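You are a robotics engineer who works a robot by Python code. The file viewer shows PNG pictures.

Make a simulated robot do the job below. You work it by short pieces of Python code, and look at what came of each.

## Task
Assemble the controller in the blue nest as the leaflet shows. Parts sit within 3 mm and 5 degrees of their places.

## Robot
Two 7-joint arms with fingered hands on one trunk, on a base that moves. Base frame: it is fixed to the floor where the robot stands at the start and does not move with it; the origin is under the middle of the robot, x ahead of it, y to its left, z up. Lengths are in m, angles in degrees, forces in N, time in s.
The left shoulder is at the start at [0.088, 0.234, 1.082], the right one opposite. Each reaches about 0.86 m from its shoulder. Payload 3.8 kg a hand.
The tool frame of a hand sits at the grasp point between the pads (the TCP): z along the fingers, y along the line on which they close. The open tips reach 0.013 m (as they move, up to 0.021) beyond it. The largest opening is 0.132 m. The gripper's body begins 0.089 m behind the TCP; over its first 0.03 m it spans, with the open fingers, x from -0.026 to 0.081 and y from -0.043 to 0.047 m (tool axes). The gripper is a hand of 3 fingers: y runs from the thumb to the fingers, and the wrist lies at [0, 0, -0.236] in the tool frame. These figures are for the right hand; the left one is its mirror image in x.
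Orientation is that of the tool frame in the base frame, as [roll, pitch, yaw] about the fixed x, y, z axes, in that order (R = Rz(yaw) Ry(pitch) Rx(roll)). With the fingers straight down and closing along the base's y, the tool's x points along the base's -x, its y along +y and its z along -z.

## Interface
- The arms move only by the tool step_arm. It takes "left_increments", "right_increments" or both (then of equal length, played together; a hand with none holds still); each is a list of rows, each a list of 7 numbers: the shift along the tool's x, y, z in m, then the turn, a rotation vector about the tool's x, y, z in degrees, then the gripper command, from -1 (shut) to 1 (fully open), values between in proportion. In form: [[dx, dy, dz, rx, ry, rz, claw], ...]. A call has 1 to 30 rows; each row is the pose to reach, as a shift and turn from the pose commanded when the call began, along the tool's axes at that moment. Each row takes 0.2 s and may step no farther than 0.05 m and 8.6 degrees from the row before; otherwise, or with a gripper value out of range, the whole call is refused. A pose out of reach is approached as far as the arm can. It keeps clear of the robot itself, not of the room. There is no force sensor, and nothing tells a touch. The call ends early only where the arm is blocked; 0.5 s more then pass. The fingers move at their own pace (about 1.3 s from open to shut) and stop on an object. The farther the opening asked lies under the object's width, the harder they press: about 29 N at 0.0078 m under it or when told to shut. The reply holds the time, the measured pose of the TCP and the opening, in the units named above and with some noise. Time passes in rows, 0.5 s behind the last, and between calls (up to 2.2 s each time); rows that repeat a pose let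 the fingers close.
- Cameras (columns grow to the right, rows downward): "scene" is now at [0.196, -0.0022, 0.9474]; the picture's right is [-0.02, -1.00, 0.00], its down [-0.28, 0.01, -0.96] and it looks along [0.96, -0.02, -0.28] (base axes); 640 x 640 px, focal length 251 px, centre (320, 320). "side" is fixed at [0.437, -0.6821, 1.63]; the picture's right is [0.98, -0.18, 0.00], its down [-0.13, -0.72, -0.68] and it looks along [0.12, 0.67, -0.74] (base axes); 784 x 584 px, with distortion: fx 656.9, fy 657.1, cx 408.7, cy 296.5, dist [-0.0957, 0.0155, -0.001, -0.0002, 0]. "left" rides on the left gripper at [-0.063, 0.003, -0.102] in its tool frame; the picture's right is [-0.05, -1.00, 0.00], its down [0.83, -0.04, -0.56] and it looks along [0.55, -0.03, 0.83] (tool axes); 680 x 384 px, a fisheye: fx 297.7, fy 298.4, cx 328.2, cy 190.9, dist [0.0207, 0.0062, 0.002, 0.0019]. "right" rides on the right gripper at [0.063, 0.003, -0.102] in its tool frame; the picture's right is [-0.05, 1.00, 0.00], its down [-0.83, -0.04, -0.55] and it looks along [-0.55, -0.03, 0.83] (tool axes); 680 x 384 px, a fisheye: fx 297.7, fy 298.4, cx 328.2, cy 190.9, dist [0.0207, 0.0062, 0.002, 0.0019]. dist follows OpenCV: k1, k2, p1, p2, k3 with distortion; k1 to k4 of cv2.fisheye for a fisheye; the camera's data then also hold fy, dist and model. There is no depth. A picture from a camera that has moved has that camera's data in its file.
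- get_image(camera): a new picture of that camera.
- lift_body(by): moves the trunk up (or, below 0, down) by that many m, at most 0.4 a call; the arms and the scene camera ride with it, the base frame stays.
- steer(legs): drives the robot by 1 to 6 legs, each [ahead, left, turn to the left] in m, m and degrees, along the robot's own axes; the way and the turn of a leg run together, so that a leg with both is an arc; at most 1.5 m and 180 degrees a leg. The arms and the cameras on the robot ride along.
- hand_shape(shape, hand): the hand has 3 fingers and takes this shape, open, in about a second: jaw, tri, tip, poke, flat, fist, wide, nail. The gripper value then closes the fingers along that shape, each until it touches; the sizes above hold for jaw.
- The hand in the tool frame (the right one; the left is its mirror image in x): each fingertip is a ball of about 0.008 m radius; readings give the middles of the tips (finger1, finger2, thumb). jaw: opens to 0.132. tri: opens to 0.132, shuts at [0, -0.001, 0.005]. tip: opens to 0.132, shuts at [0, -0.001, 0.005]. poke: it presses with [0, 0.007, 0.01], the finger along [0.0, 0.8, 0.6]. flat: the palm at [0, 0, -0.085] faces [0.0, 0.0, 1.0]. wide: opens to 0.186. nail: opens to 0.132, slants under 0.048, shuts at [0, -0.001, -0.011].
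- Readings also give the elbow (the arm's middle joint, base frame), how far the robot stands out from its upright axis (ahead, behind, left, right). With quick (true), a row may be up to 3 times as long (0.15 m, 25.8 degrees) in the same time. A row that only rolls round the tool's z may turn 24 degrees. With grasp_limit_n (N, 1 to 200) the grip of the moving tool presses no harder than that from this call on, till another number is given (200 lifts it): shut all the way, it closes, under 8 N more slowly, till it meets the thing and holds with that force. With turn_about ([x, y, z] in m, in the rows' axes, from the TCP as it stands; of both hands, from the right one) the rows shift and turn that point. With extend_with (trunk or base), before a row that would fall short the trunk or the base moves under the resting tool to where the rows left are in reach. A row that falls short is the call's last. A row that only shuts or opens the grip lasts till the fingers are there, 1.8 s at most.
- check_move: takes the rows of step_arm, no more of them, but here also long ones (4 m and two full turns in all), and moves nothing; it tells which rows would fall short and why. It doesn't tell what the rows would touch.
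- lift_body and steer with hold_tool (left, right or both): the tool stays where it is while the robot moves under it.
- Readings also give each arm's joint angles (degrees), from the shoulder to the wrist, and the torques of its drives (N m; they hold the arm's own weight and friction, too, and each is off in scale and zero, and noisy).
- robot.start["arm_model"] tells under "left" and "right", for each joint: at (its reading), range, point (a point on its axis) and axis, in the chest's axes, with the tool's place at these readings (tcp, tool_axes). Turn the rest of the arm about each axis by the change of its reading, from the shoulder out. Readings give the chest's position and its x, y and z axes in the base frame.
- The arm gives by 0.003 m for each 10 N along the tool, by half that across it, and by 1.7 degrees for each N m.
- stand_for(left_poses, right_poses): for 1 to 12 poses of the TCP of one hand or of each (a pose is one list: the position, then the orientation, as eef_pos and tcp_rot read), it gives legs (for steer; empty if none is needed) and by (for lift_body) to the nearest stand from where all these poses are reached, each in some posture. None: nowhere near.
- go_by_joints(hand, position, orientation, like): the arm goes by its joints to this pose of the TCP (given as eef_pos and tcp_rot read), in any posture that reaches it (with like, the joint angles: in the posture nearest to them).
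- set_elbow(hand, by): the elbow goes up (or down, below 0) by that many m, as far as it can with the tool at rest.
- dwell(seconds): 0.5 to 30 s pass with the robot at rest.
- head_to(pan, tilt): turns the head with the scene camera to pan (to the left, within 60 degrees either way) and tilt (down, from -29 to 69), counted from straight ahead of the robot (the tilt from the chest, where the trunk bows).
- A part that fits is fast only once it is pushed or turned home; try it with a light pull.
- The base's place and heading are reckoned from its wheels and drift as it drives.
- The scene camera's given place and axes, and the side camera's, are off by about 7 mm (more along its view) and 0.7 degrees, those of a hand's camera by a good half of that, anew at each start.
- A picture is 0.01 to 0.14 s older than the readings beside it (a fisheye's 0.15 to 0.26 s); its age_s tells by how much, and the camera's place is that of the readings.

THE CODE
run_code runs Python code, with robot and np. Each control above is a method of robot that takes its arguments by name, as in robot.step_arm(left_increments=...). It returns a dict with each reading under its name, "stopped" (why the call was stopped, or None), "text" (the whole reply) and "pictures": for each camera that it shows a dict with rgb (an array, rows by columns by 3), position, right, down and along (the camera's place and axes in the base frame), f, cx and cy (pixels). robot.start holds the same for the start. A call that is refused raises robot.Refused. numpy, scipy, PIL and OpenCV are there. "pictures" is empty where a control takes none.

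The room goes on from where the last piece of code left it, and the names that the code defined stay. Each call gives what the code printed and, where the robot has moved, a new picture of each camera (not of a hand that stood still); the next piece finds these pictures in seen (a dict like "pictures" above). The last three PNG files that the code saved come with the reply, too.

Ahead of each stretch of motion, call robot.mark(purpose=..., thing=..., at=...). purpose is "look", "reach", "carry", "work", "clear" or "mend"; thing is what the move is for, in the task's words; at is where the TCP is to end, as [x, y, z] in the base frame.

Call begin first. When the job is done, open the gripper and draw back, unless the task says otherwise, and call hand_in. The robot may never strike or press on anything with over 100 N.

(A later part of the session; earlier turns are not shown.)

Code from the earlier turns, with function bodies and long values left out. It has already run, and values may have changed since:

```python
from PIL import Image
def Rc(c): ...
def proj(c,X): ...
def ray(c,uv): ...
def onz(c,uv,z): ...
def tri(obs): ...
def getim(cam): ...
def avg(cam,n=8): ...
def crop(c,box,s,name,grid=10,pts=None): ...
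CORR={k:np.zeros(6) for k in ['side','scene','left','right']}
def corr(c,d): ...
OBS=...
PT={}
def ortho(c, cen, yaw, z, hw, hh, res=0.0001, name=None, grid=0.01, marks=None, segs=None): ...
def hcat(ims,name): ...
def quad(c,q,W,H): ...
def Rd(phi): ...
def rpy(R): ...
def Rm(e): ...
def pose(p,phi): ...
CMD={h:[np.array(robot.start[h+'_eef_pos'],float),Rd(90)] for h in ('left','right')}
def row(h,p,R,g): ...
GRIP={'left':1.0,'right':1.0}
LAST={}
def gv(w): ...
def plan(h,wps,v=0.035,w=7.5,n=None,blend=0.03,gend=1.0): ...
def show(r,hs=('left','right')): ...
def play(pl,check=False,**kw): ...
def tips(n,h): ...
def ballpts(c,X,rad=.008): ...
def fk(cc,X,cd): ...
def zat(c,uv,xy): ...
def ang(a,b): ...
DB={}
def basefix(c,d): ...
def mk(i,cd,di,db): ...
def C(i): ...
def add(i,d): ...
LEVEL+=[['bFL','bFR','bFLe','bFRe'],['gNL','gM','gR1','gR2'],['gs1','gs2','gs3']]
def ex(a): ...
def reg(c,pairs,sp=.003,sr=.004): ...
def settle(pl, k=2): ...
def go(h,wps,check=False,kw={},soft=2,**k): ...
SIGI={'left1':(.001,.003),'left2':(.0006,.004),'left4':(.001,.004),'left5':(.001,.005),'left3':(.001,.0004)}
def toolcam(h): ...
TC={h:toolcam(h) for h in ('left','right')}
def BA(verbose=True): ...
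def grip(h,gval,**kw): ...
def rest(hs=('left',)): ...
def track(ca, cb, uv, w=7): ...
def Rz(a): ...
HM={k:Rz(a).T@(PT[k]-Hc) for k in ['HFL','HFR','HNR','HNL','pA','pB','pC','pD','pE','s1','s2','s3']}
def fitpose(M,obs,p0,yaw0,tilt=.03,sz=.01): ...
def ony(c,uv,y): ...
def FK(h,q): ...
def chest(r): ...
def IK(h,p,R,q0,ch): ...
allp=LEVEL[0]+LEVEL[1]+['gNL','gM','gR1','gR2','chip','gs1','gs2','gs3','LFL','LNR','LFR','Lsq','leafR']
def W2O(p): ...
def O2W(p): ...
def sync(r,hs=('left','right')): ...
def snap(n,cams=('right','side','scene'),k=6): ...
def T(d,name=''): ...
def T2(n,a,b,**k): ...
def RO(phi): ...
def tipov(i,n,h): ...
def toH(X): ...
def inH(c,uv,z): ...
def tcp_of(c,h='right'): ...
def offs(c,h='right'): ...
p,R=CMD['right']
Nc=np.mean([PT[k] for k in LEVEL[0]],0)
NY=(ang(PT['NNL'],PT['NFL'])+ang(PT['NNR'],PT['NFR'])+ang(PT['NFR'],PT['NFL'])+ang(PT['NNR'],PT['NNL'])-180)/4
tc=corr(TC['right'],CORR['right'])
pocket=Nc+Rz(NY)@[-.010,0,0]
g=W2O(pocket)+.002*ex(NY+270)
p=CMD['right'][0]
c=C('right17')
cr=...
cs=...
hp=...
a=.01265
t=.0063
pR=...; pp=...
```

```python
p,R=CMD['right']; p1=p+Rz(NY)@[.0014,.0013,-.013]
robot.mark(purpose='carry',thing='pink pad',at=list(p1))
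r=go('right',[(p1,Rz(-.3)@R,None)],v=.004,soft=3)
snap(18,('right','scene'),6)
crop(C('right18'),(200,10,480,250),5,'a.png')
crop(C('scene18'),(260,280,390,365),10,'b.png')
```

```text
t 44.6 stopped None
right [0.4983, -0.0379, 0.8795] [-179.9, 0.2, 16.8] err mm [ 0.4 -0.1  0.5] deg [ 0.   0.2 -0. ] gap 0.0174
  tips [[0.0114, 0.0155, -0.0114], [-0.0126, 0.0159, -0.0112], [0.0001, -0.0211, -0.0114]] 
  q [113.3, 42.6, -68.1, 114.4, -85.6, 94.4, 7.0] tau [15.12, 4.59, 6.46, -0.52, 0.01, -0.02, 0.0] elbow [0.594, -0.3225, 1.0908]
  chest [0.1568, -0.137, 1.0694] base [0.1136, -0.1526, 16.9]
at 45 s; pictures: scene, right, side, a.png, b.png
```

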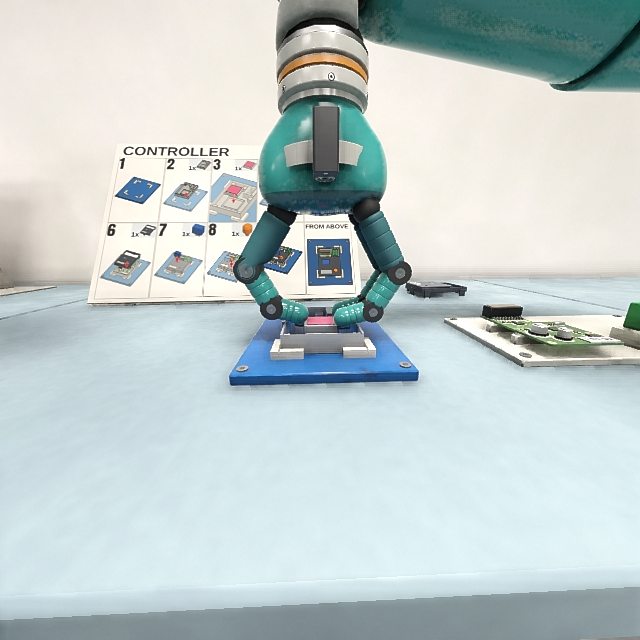

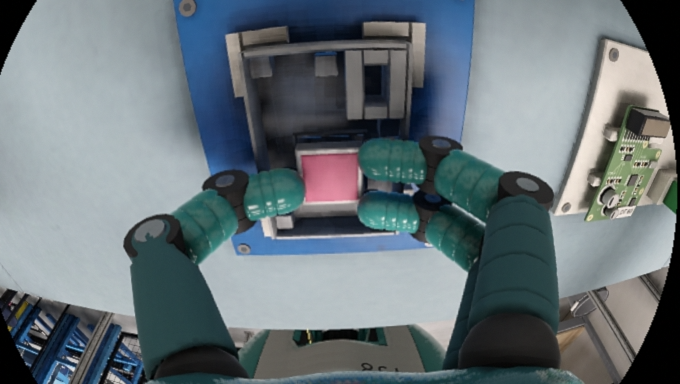

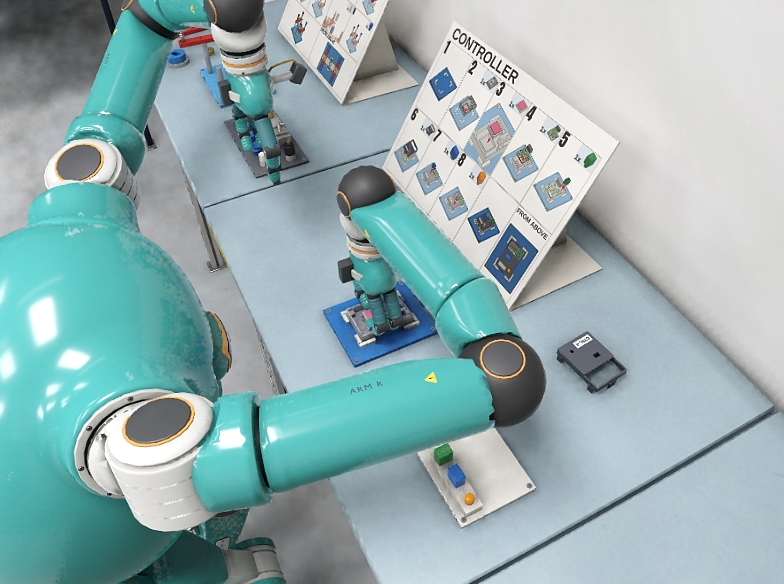

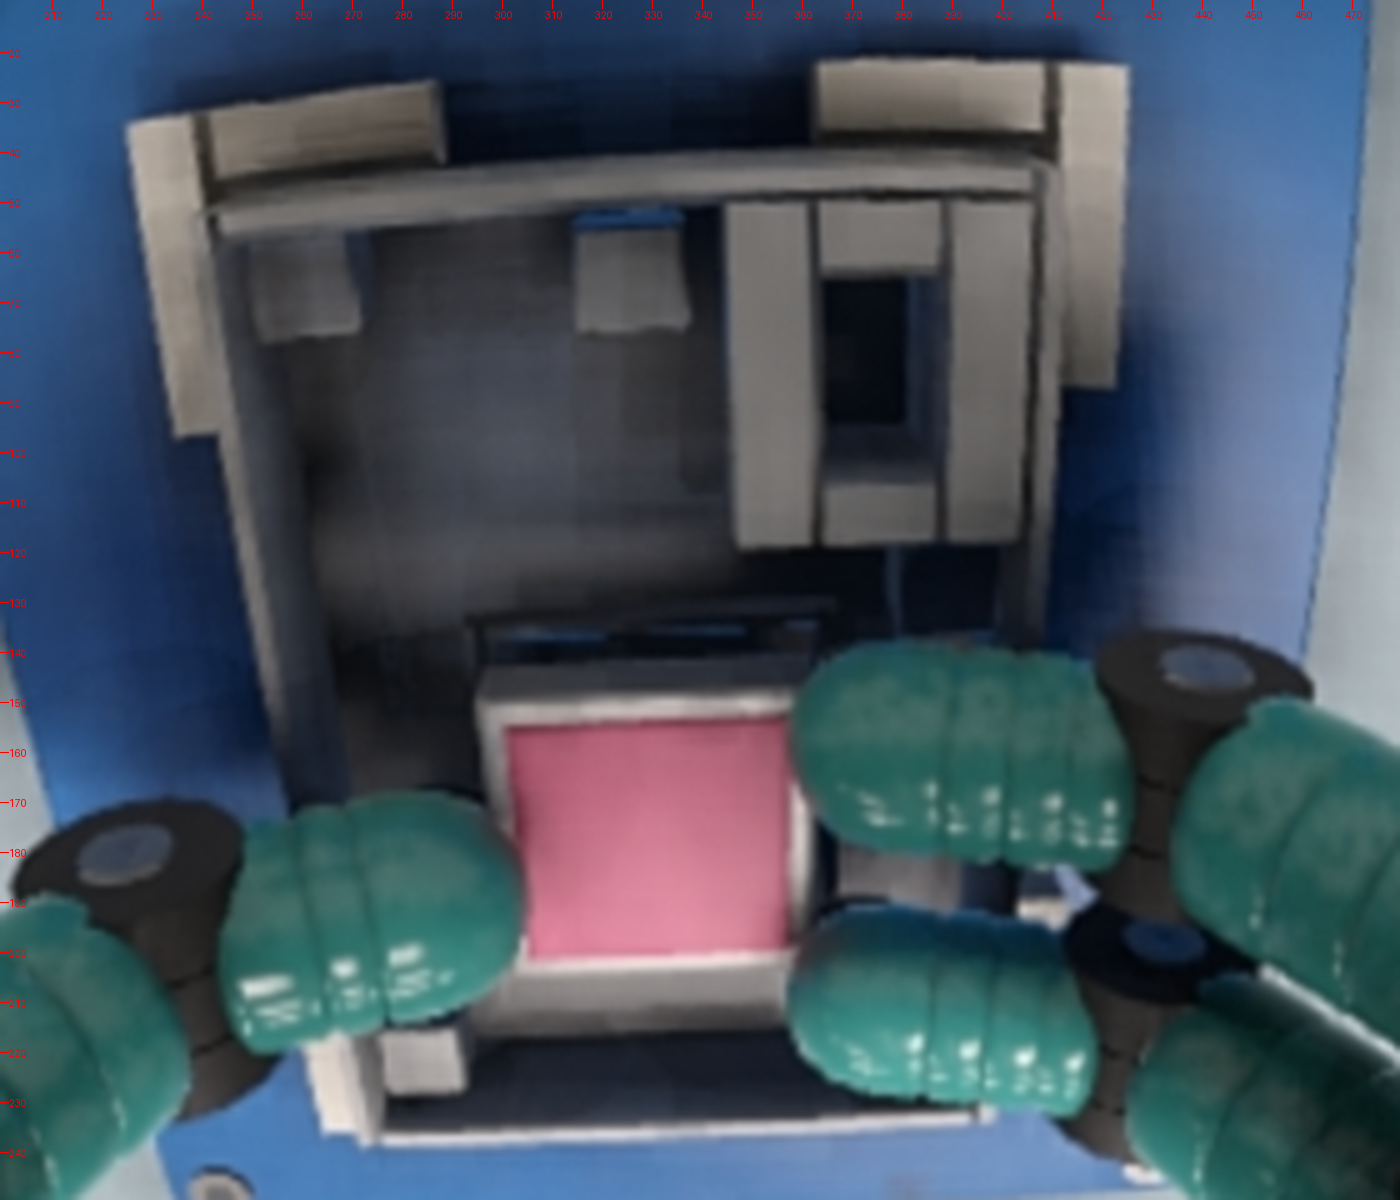

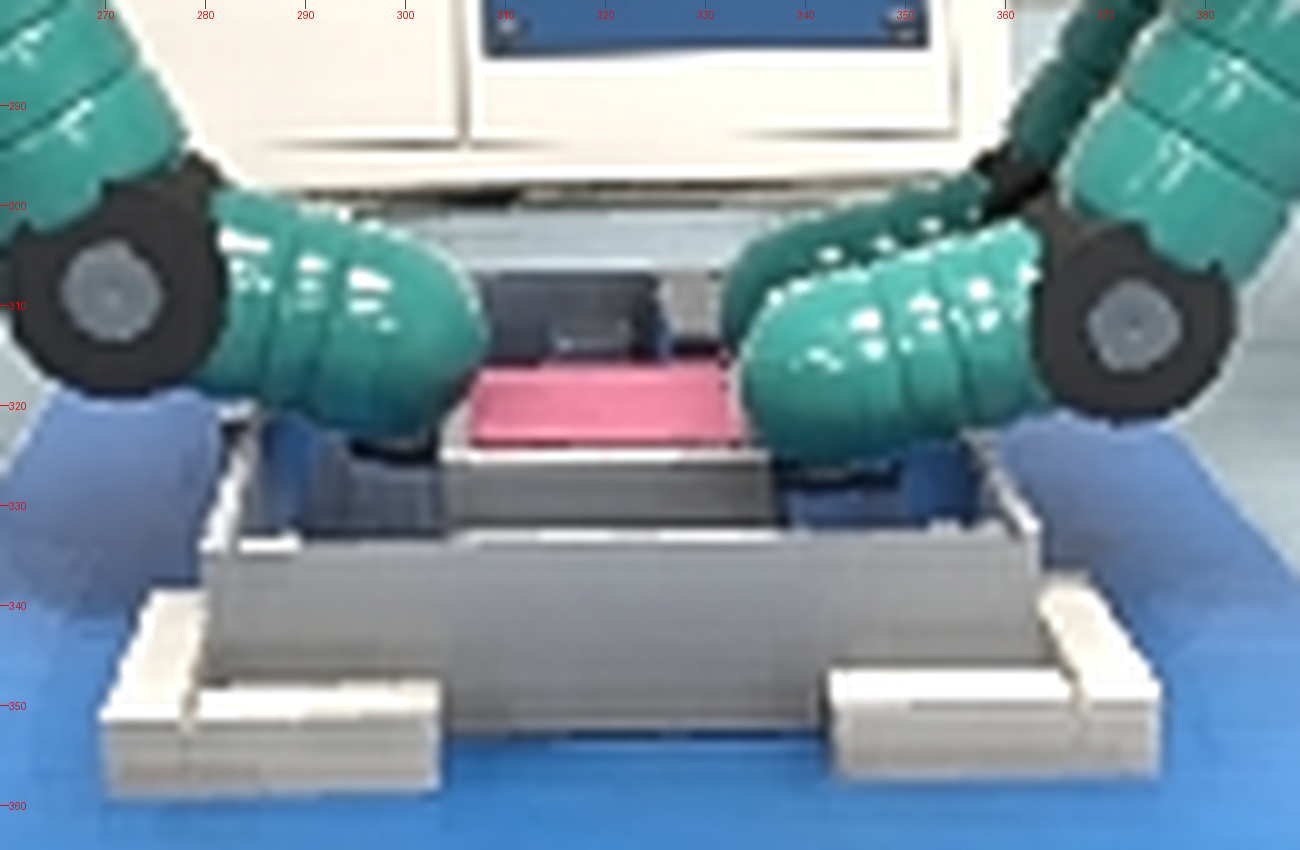

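```python
cr=reg(C('right18'),[('bFL',(224.8,34.2)),('bFR',(425.3,22.6)),('bFLe',(234.2,97)),('bFRe',(422.8,87)),('NFL',(187,7)),('NNL',(243.3,248.6))],sr=.003)
o,rv=offs(cr)
cs=reg(C('scene18'),[('NNL',(241.6,367.6)),('NNR',(404.5,363.8))],sp=.001,sr=.002)
hp,hR=fitpose(HM,[(cr,'s1',(346.3,119)),(cr,'s2',(344.4,50)),(cr,'s3',(403.2,118)),(cr,'HFL',(271,239)),(cr,'HNL',(398,234)),(cs,'HFL',(279.8,334.5)),(cs,'HNL',(363.2,332.2))],Nc+[0,0,.0148],17.2,tilt=.002)
pp,pR=fitpose({},[(cr,[a,a,0],(295,151.5)),(cr,[-a,-a,0],(361.3,201.5)),(cr,[a,a,-t],(295.3,143.3)),(cs,[-a,a,0],(303.6,325.7)),(cs,[-a,-a,0],(336.6,325.5))],pocket+[0,0,.015],17.2)
print('pad top in housing',toH(pp)*1000,'bottom',toH(pp+pR@[0,0,-t])*1000)
print('pink',inH(cr,[(301,155),(357,152.6),(305,200.8),(356.6,199)],toH(pp)[2]+.0005).mean(0))
print('nail z',[(zat(cs,uv,pp+Rz(NY)@q)-hp[2])*1000 for uv,q in [((343,328.3),[-.018,-.018,0]),((299,325.5),[-.005,.018,0])]])
```

```text
shift [-1.5 -2.1 -0.5] [ 0.03 -0.04  0.07] res 0.4
true tcp [ 0.4986 -0.0393  0.8787] minus cmd mm [ 0.7 -1.5 -0.3] deg [0.17 0.25 0.18]
shift [-0.3 -0.1 -0.1] [-0.01 -0.   -0.01] res 0.1
pos [ 0.5085 -0.0348  0.8839] tilt [-0.02  0.02] yaw 17.05 res px [ 0.6  0.4 -0.3  1.1 -0.5 -0.1  0.7 -1.3 -0.4 -0.7  0.2 -1.5 -0.6 -0.6]
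pos [ 0.4986 -0.0371  0.8834] tilt [ 0.52 -0.5 ] yaw 17.68 res px [-0.3 -0.3 -0.3 -0.6  0.9  0.8  0.1 -0.  -0.8 -0.4]
pad top in housing [-10.1419   0.7269  -0.534 ] bottom [-10.0699   0.7668  -6.8335]
pink [-10.1204   0.6291  -0.034 ]
nail z [-1.7048466813067709, -2.817218972497093]
at 45 s; pictures: none, as the robot has not moved
```

```python
p,R=CMD['right']; p1=p+Rz(NY)@[-.0001,-.0004,-.001]; R=Rz(-.3)@R
robot.mark(purpose='clear',thing='pink pad',at=list(p1))
r=play({'right':[(p1,R,-1.),(p1,R,-1.),(p1,R,gv(.029))]})
snap(19,('right','scene'),6)
crop(C('right19'),(240,100,440,250),6,'a.png')
crop(C('scene19'),(260,280,390,365),10,'b.png')
```

```text
t 46.2 stopped None
right [0.4987, -0.0376, 0.8799] [-179.9, 0.2, 16.5] err mm [0.8 0.7 1.9] deg [ 0.   0.2 -0. ] gap 0.0297
  tips [[0.0124, 0.0226, -0.0108], [-0.0118, 0.0218, -0.0113], [-0.0002, -0.0272, -0.0119]] 
  q [113.2, 42.8, -68.1, 114.5, -85.5, 94.4, 7.5] tau [14.24, 3.65, 5.23, -0.67, 0.01, 0.12, 0.0] elbow [0.5939, -0.3246, 1.0893]
  chest [0.1566, -0.137, 1.0695] base [0.1136, -0.1526, 16.9]
at 46 s; pictures: scene, right, side, a.png, b.png
```

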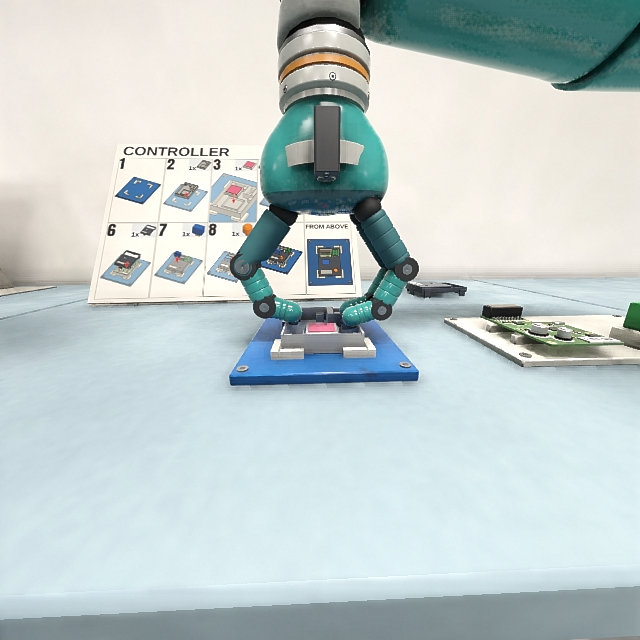

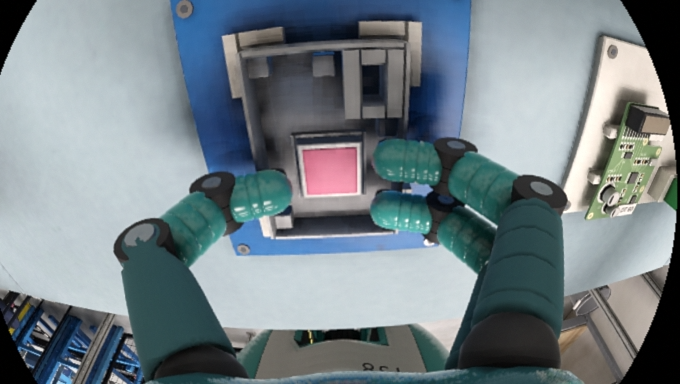

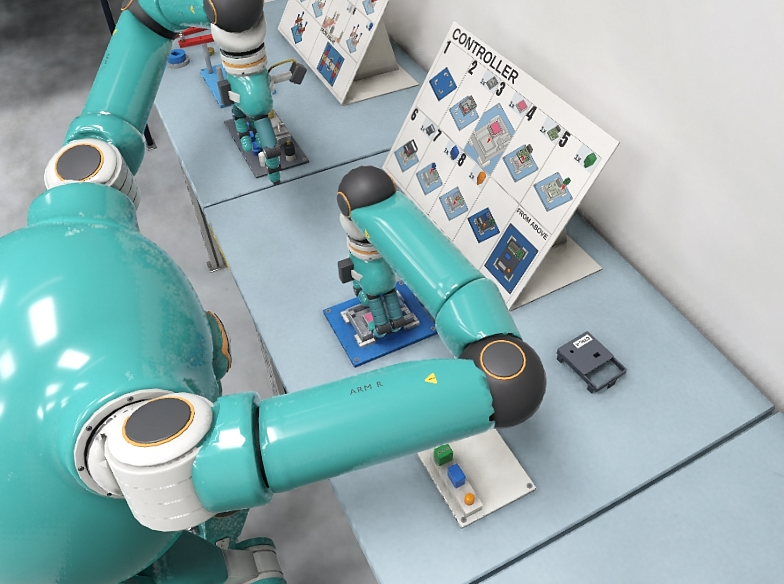

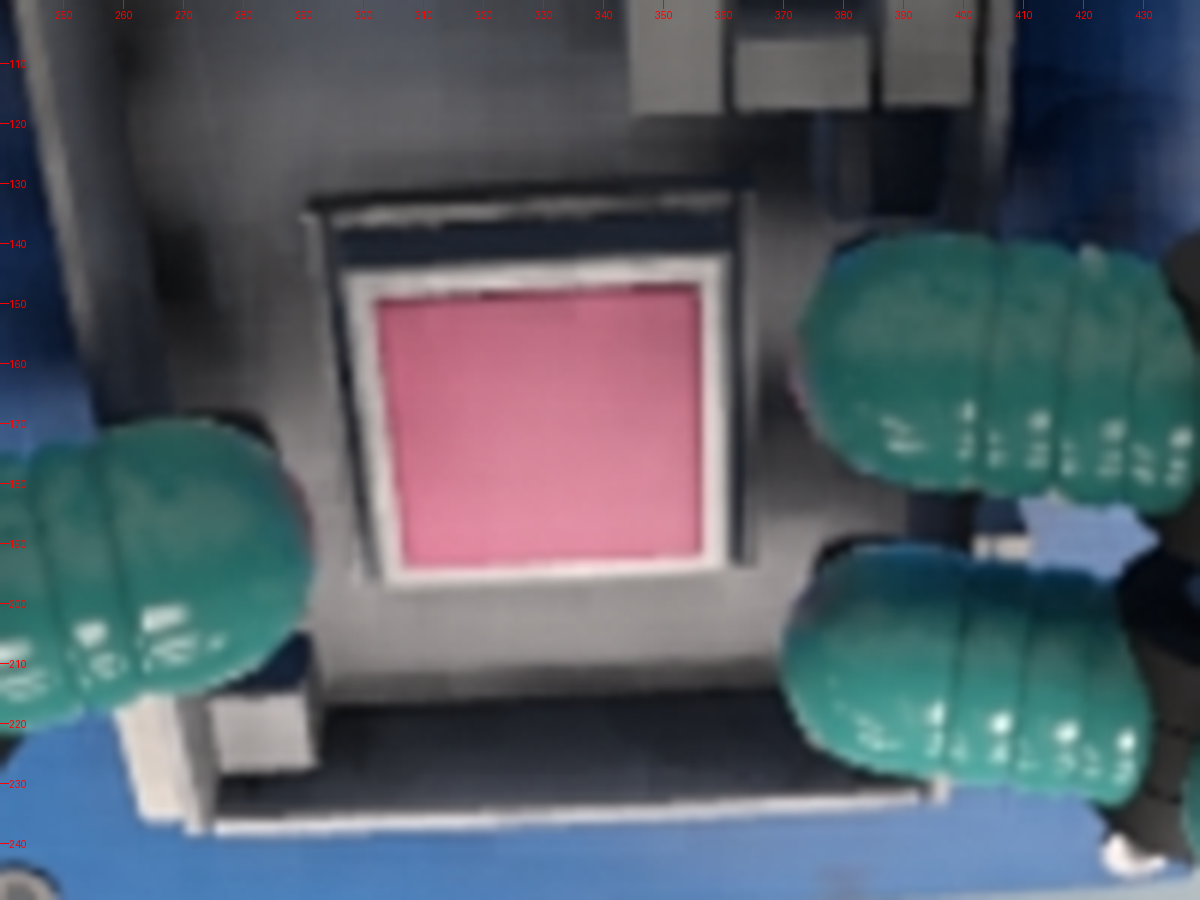

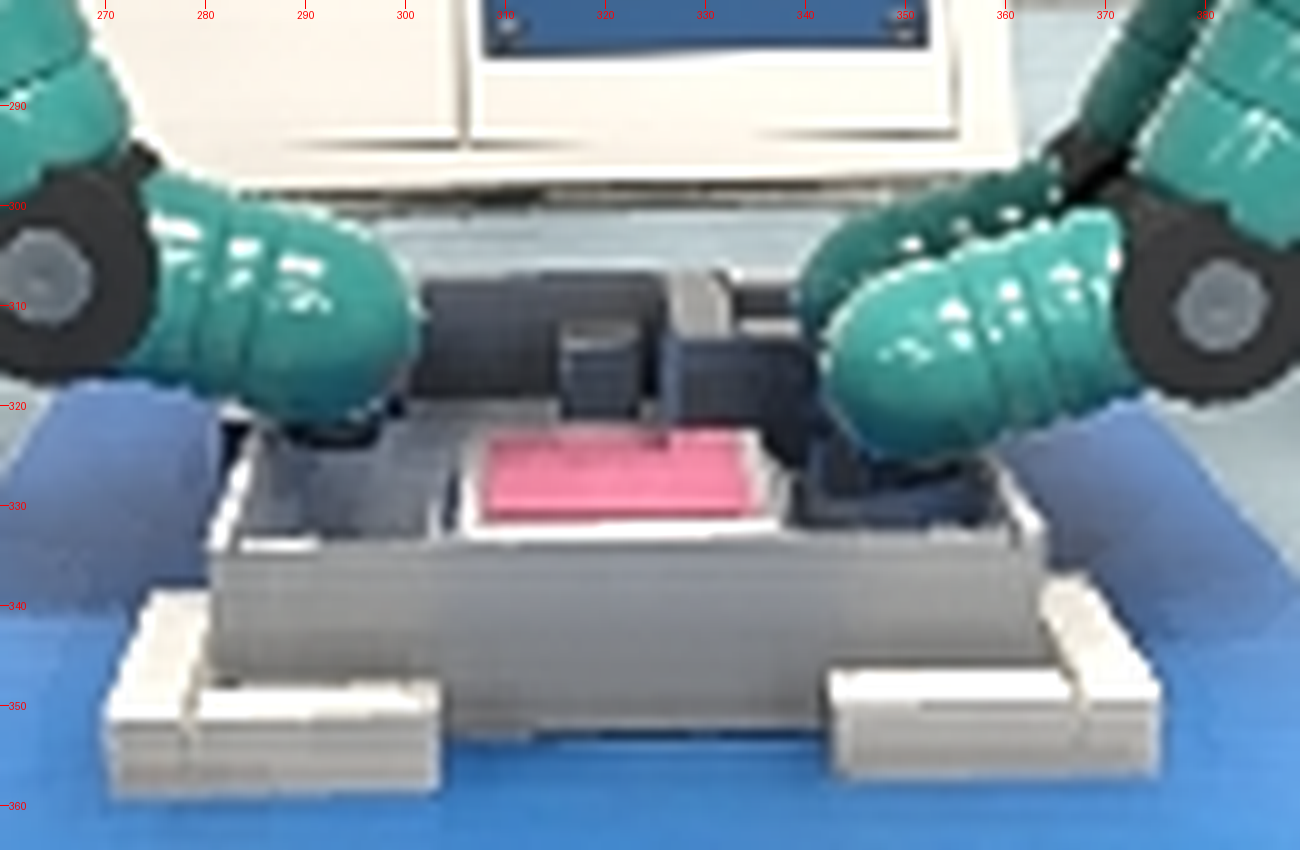

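```python
add('right13',{'cFL':(84.7,116),'cFR':(127.5,119),'cNR':(130,136.7),'cNL':(88.5,133)})
add('right12',{'cFR':(297.5,246),'cNR':(309,246.3),'cNL':(305.3,271),'cFL':(291.6,269.7)})
add('left4',{'cFR':(650.3,157.3),'cNR':(642.5,173),'cNL':(620,169),'cFL':(625.3,154)})
for n in ['cFR','cNR','cNL','cFL']: PT[n]=T(OBS[n],n)
print('board top',PT['gM'])
CC=np.mean([PT[n] for n in ['cFR','cNR','cNL','cFL']],0)
p=CMD['right'][0]; g=W2O(CC); g[2]=.935
robot.mark(purpose='clear',thing='pink pad',at=list(p+[0,0,.04]))
pl=plan('right',[(p+[0,0,.045],Rz(4)@CMD['right'][1],None),(g,RO(NY),gv(.04))],v=.025,w=8,blend=.015)
play({'right':pl},check=True)
r=play({'right':pl[:3]+pl[3:]})
robot.mark(purpose='reach',thing='circuit board',at=[g[0],g[1],.892])
r=robot.hand_shape(shape='jaw',hand='right'); LAST['r']=r; GRIP['right']=1.; show(r,['right'])
snap(20)
c=C('right20')
crop(c,(200,20,480,260),5,'a.png',pts=proj(c,[PT[k] for k in allp+['cFR','cNR','cNL','cFL']]))
```

```text
cFR [ 0.5857 -0.2094  0.8875] N [  22.5 -189.2   18.9] e 1.5
cNR [ 0.5764 -0.2124  0.8871] N [  12.7 -189.4   18.5] e 0.6
cNL [ 0.568  -0.1855  0.8877] N [  12.6 -161.2   19.1] e 0.6
cFL [ 0.5773 -0.1816  0.8873] N [  22.7 -160.2   18.8] e 1.3
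board top [ 0.5666 -0.2141  0.8761]
every row is in reach
right fingertips at the last pose, as now bent (base frame): [[0.592, -0.179, 0.946], [0.599, -0.202, 0.946], [0.548, -0.205, 0.947]]
t 50.0 stopped None
right [0.5744, -0.1961, 0.9359] [180.0, -0.2, 107.0] err mm [0.1 0.6 0.9] deg [ 0.2  0.1 -0.1] gap 0.0384
  tips [[0.0121, 0.0294, -0.0112], [-0.0121, 0.0263, -0.0113], [-0.0005, -0.0275, -0.0122]] 
  q [103.4, 71.7, -52.3, 121.6, -77.5, 101.9, -104.3] tau [12.61, 5.66, 5.79, -1.07, 0.08, 0.04, 0.08] elbow [0.5623, -0.4882, 1.104]
  chest [0.1568, -0.137, 1.0698] base [0.1136, -0.1526, 16.9]
t 50.9 stopped None
right [0.5743, -0.1962, 0.936] [180.0, -0.2, 107.0] err mm [0.  0.5 1. ] deg [ 0.2  0.1 -0.1] gap 0.1266
  tips [[0.0126, 0.0701, 0.0056], [-0.0123, 0.0699, 0.0059], [0.0, -0.0719, 0.0057]] 
  q [103.4, 71.7, -52.3, 121.6, -77.5, 101.9, -104.2] tau [12.46, 4.96, 5.86, -1.41, -0.01, 0.0, 0.01] elbow [0.5623, -0.4882, 1.104]
  chest [0.1567, -0.137, 1.0698] base [0.1136, -0.1526, 16.9]
at 51 s; pictures: scene, right, side, a.png
```

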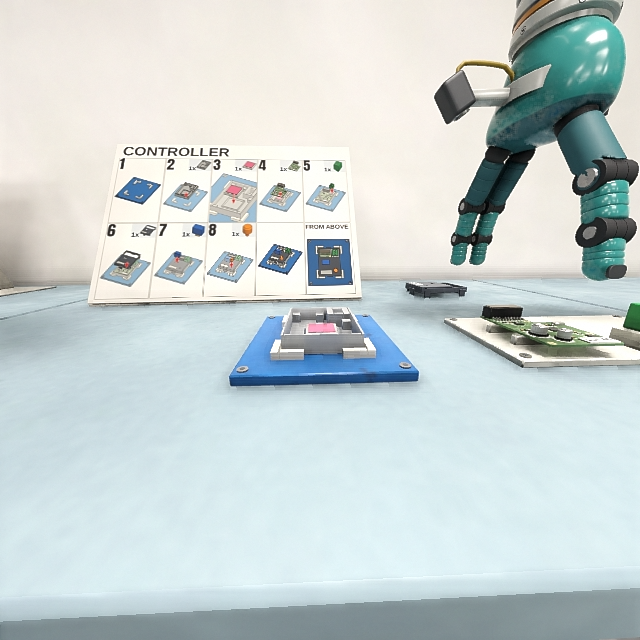

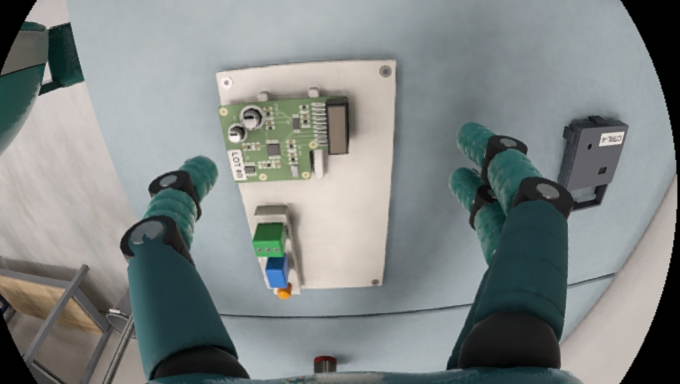

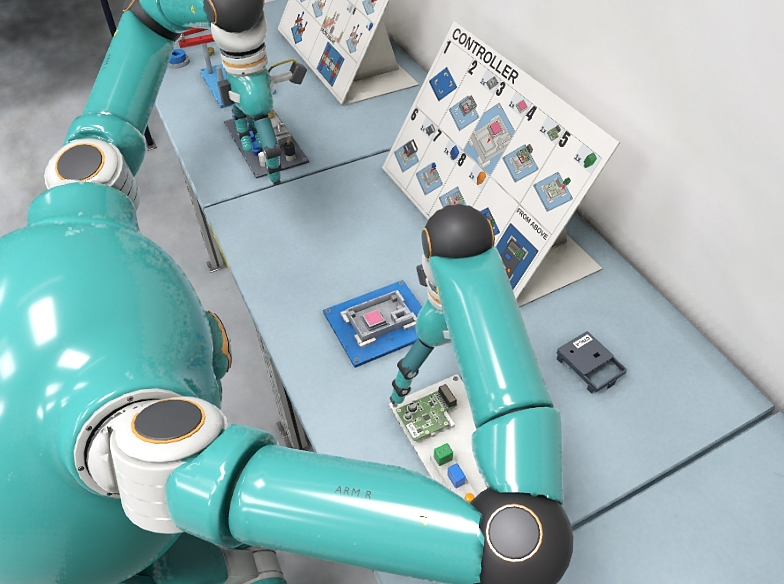

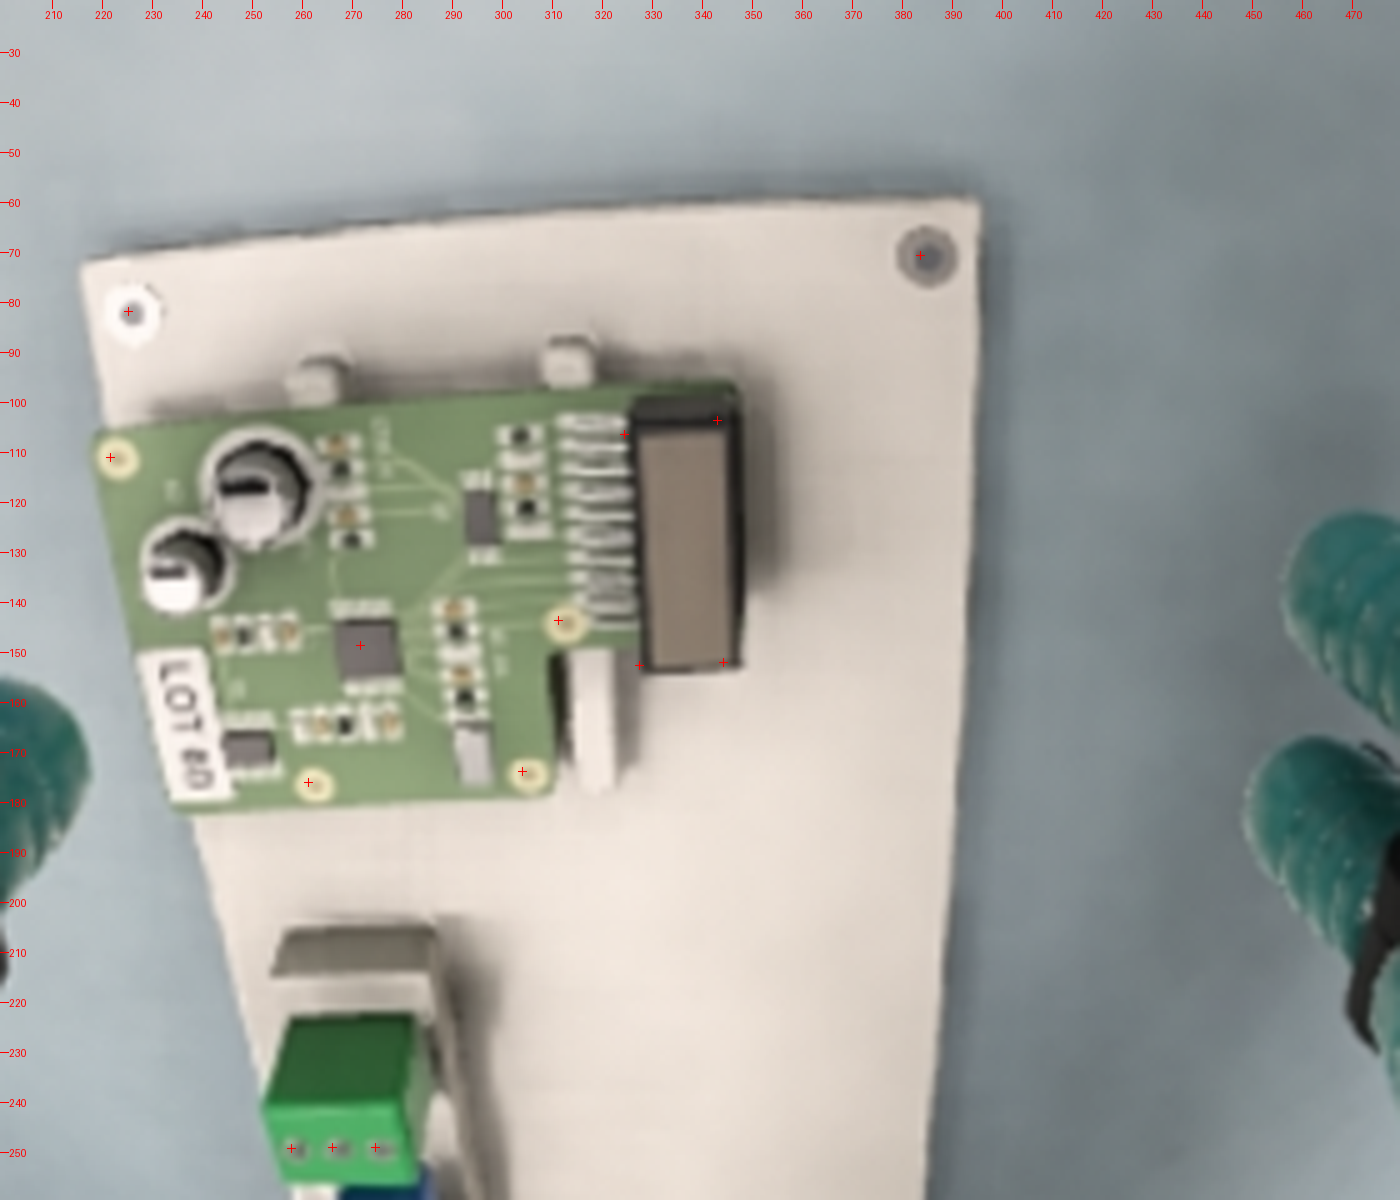

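```python
for n in ['cFR','cNR','cNL','cFL']: del OBS[n]
add('right20',{'TNL':(226,82.3),'TFL':(385,70.9),'gNL':(223,111.3),'gM':(312.6,144.2),'gR1':(305.2,174.6),'gR2':(262.3,176.7),'chip':(272.9,149.4),'gs1':(258.8,249.4),'gs2':(267.3,249.4),'gs3':(275.8,249.4)})
add('right17',{'NFL':(196.2,2.5),'bFL':(231,27.6),'bFR':(413.2,18.4),'bFLe':(238.7,85),'bFRe':(411.2,77),'TFL':(596.2,48.7)})
SIGI['right20']=(.0007,.0007); SIGI['right17']=(.0007,.0007)
BA(False)
DY=np.degrees(DB['e1'][2]); Nc=np.mean([PT[k] for k in LEVEL[0]],0)
c=C('right20'); o,rv=offs(c)
br=[T(d,n) for n,d in {'NL':{'right20':(327,106.3),'right13':(89,132.5),'left4':(620.5,168.5),'right12':(304.5,270.5)},'FL':{'right20':(344.5,105.3),'right13':(85.3,116),'left4':(625.5,154.3),'right12':(292.7,269.5)},'FR':{'right20':(345.5,153),'right13':(127,119),'left4':(649.5,157.8),'right12':(297,246.2)},'NR':{'right20':(330,153.6),'right13':(129.5,136),'left4':(642.3,172.3),'right12':(308.5,246.4)}}.items()]
CC=np.mean(br,0); zb=PT['gM'][2]; print(CC,zb)
Bc=PT['chip'].copy()
hcat([ortho(c,Bc,NY,z,.04,.052,grid=.005) for z in (zb,CC[2])],'a.png')
crop(C('scene20'),(470,290,640,360),9,'b.png')
print(Rz(NY).T@(CC-Bc)*1000)
```

```text
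side [ 3.4 -0.3  1.7] [-0.23 -0.14  0.12]
scene [-4.2 -1.6  0.5] [0.23 0.52 0.76]
left [-2.  -5.2 10.1] [-0.37 -0.25  0.28]
right [-3.6  3.1 -3.5] [ 0.15  0.01 -0.03]
{'e1': array([ 0.0023, -0.0011,  0.0023])}
cost 72.70535621213406
true tcp [ 0.5754 -0.1981  0.9349] minus cmd mm [ 1.1 -1.4 -0.1] deg [0.13 0.18 0.04]
NL [ 0.5685 -0.1857  0.8875] N [  13.1 -161.5   18.9] e 0.6
FL [ 0.5773 -0.1824  0.8873] N [  22.4 -160.9   18.7] e 0.7
FR [ 0.5857 -0.2095  0.8876] N [  22.4 -189.3   19. ] e 1.1
NR [ 0.5769 -0.2124  0.8872] N [  13.1 -189.5   18.5] e 0.8
[ 0.5771 -0.1975  0.8874] 0.8761190199988571
[39.8896 14.5675 10.7118]
at 51 s; pictures: a.png, b.png
```

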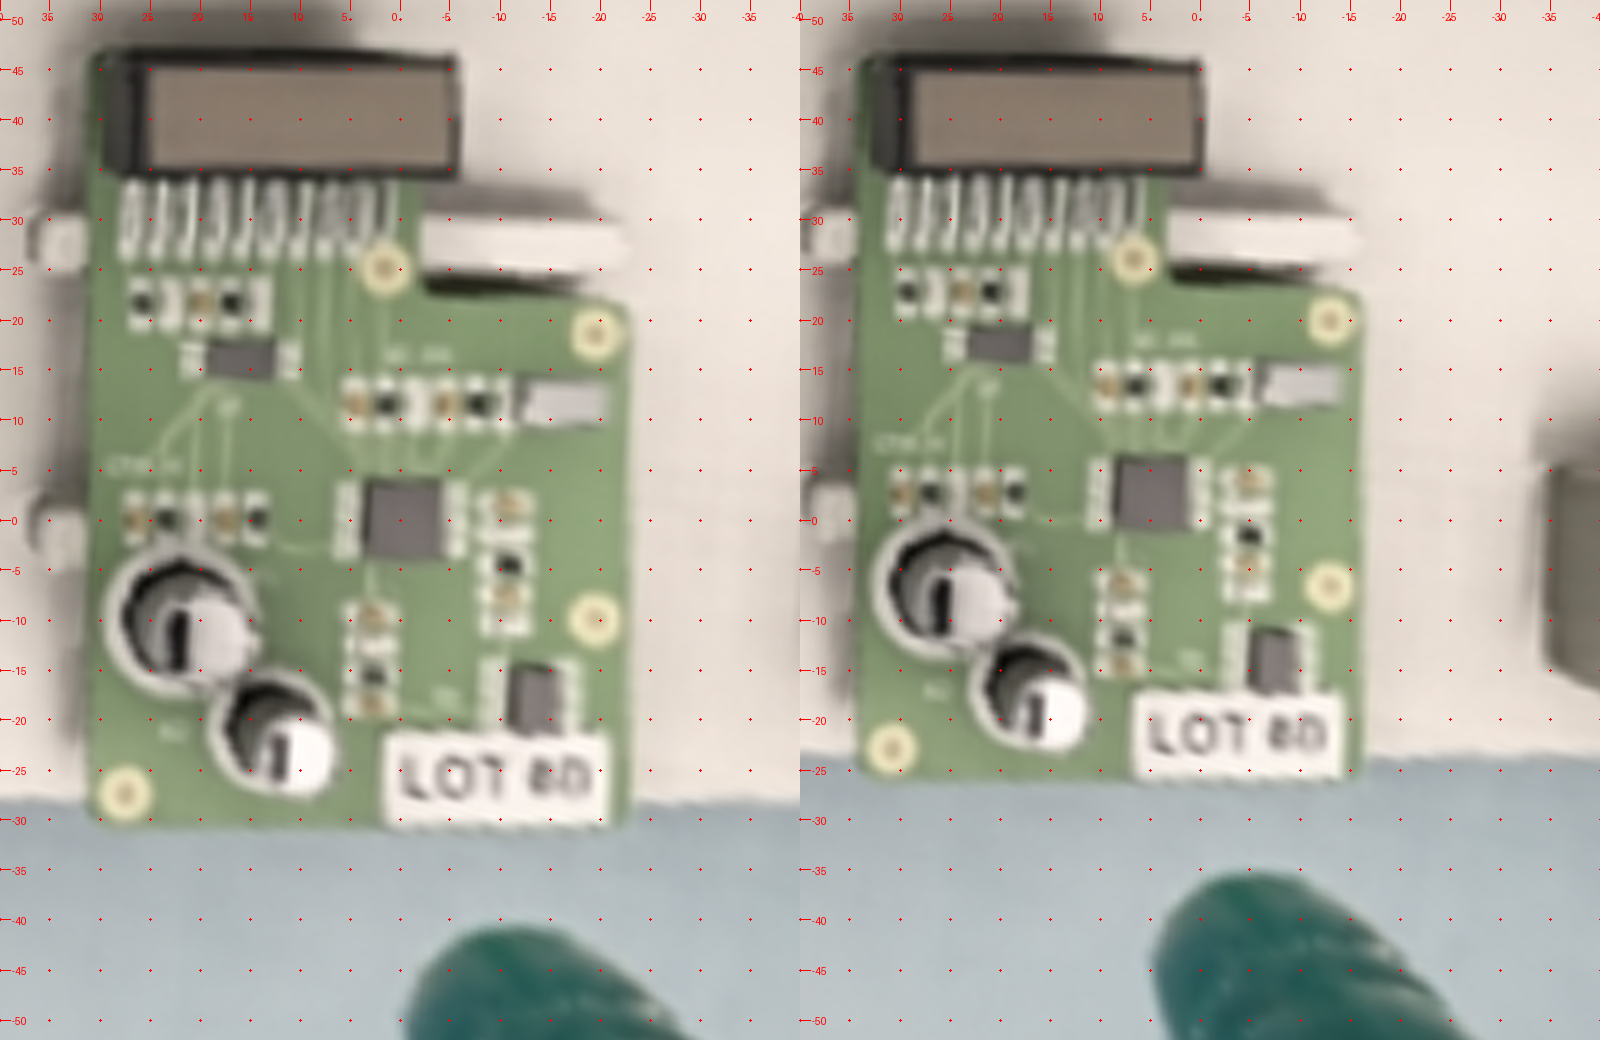

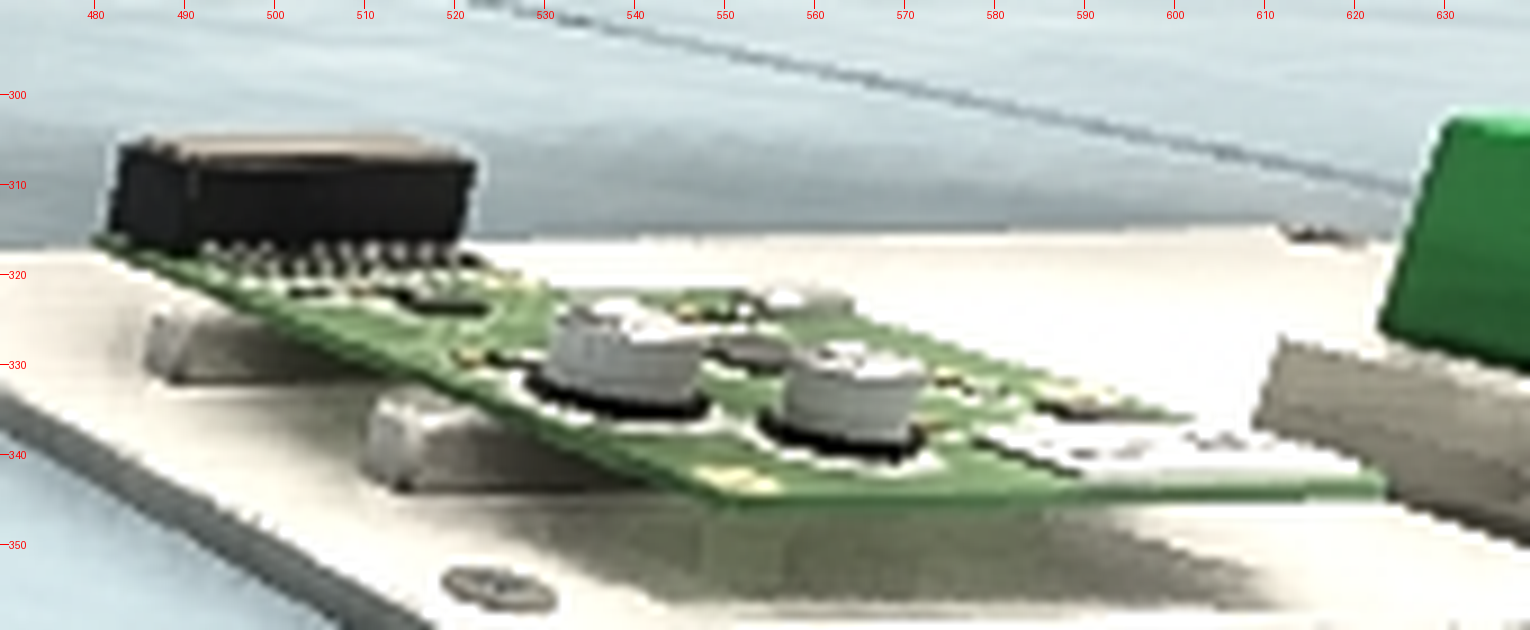

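```python
BY=NY-.2
g=CC+.0008*ex(BY)-o; g[2]=.8925
robot.mark(purpose='reach',thing='circuit board',at=list(g))
pl=plan('right',[([g[0],g[1],.912],RO(BY),gv(.024)),(g,None,None)],v=.007,blend=.004,n=9)
r=play({'right':settle(pl,2)})
snap(21)
c=C('right21')
crop(c,(170,80,480,280),5,'a.png',pts=proj(c,[PT[k] for k in allp]+br))
crop(C('scene21'),(460,260,580,340),11,'b.png',pts=tipov('scene21',21,'right'))
```

```text
t 53.6 stopped None
right [0.5763, -0.196, 0.8927] [180.0, -0.2, 107.0] err mm [-0.5 -0.2  0.2] deg [0.2 0.1 0.1] gap 0.0255
  tips [[0.0118, 0.0161, 0.005], [-0.0119, 0.0172, 0.0043], [-0.0006, -0.0198, 0.0031]] 
  q [98.4, 71.1, -54.4, 122.9, -83.1, 98.3, -104.8] tau [12.24, 5.5, 5.81, -0.77, -0.02, -0.04, 0.03] elbow [0.5604, -0.4916, 1.0822]
  chest [0.1567, -0.137, 1.0698] base [0.1136, -0.1526, 16.9]
at 54 s; pictures: scene, right, side, a.png, b.png
```

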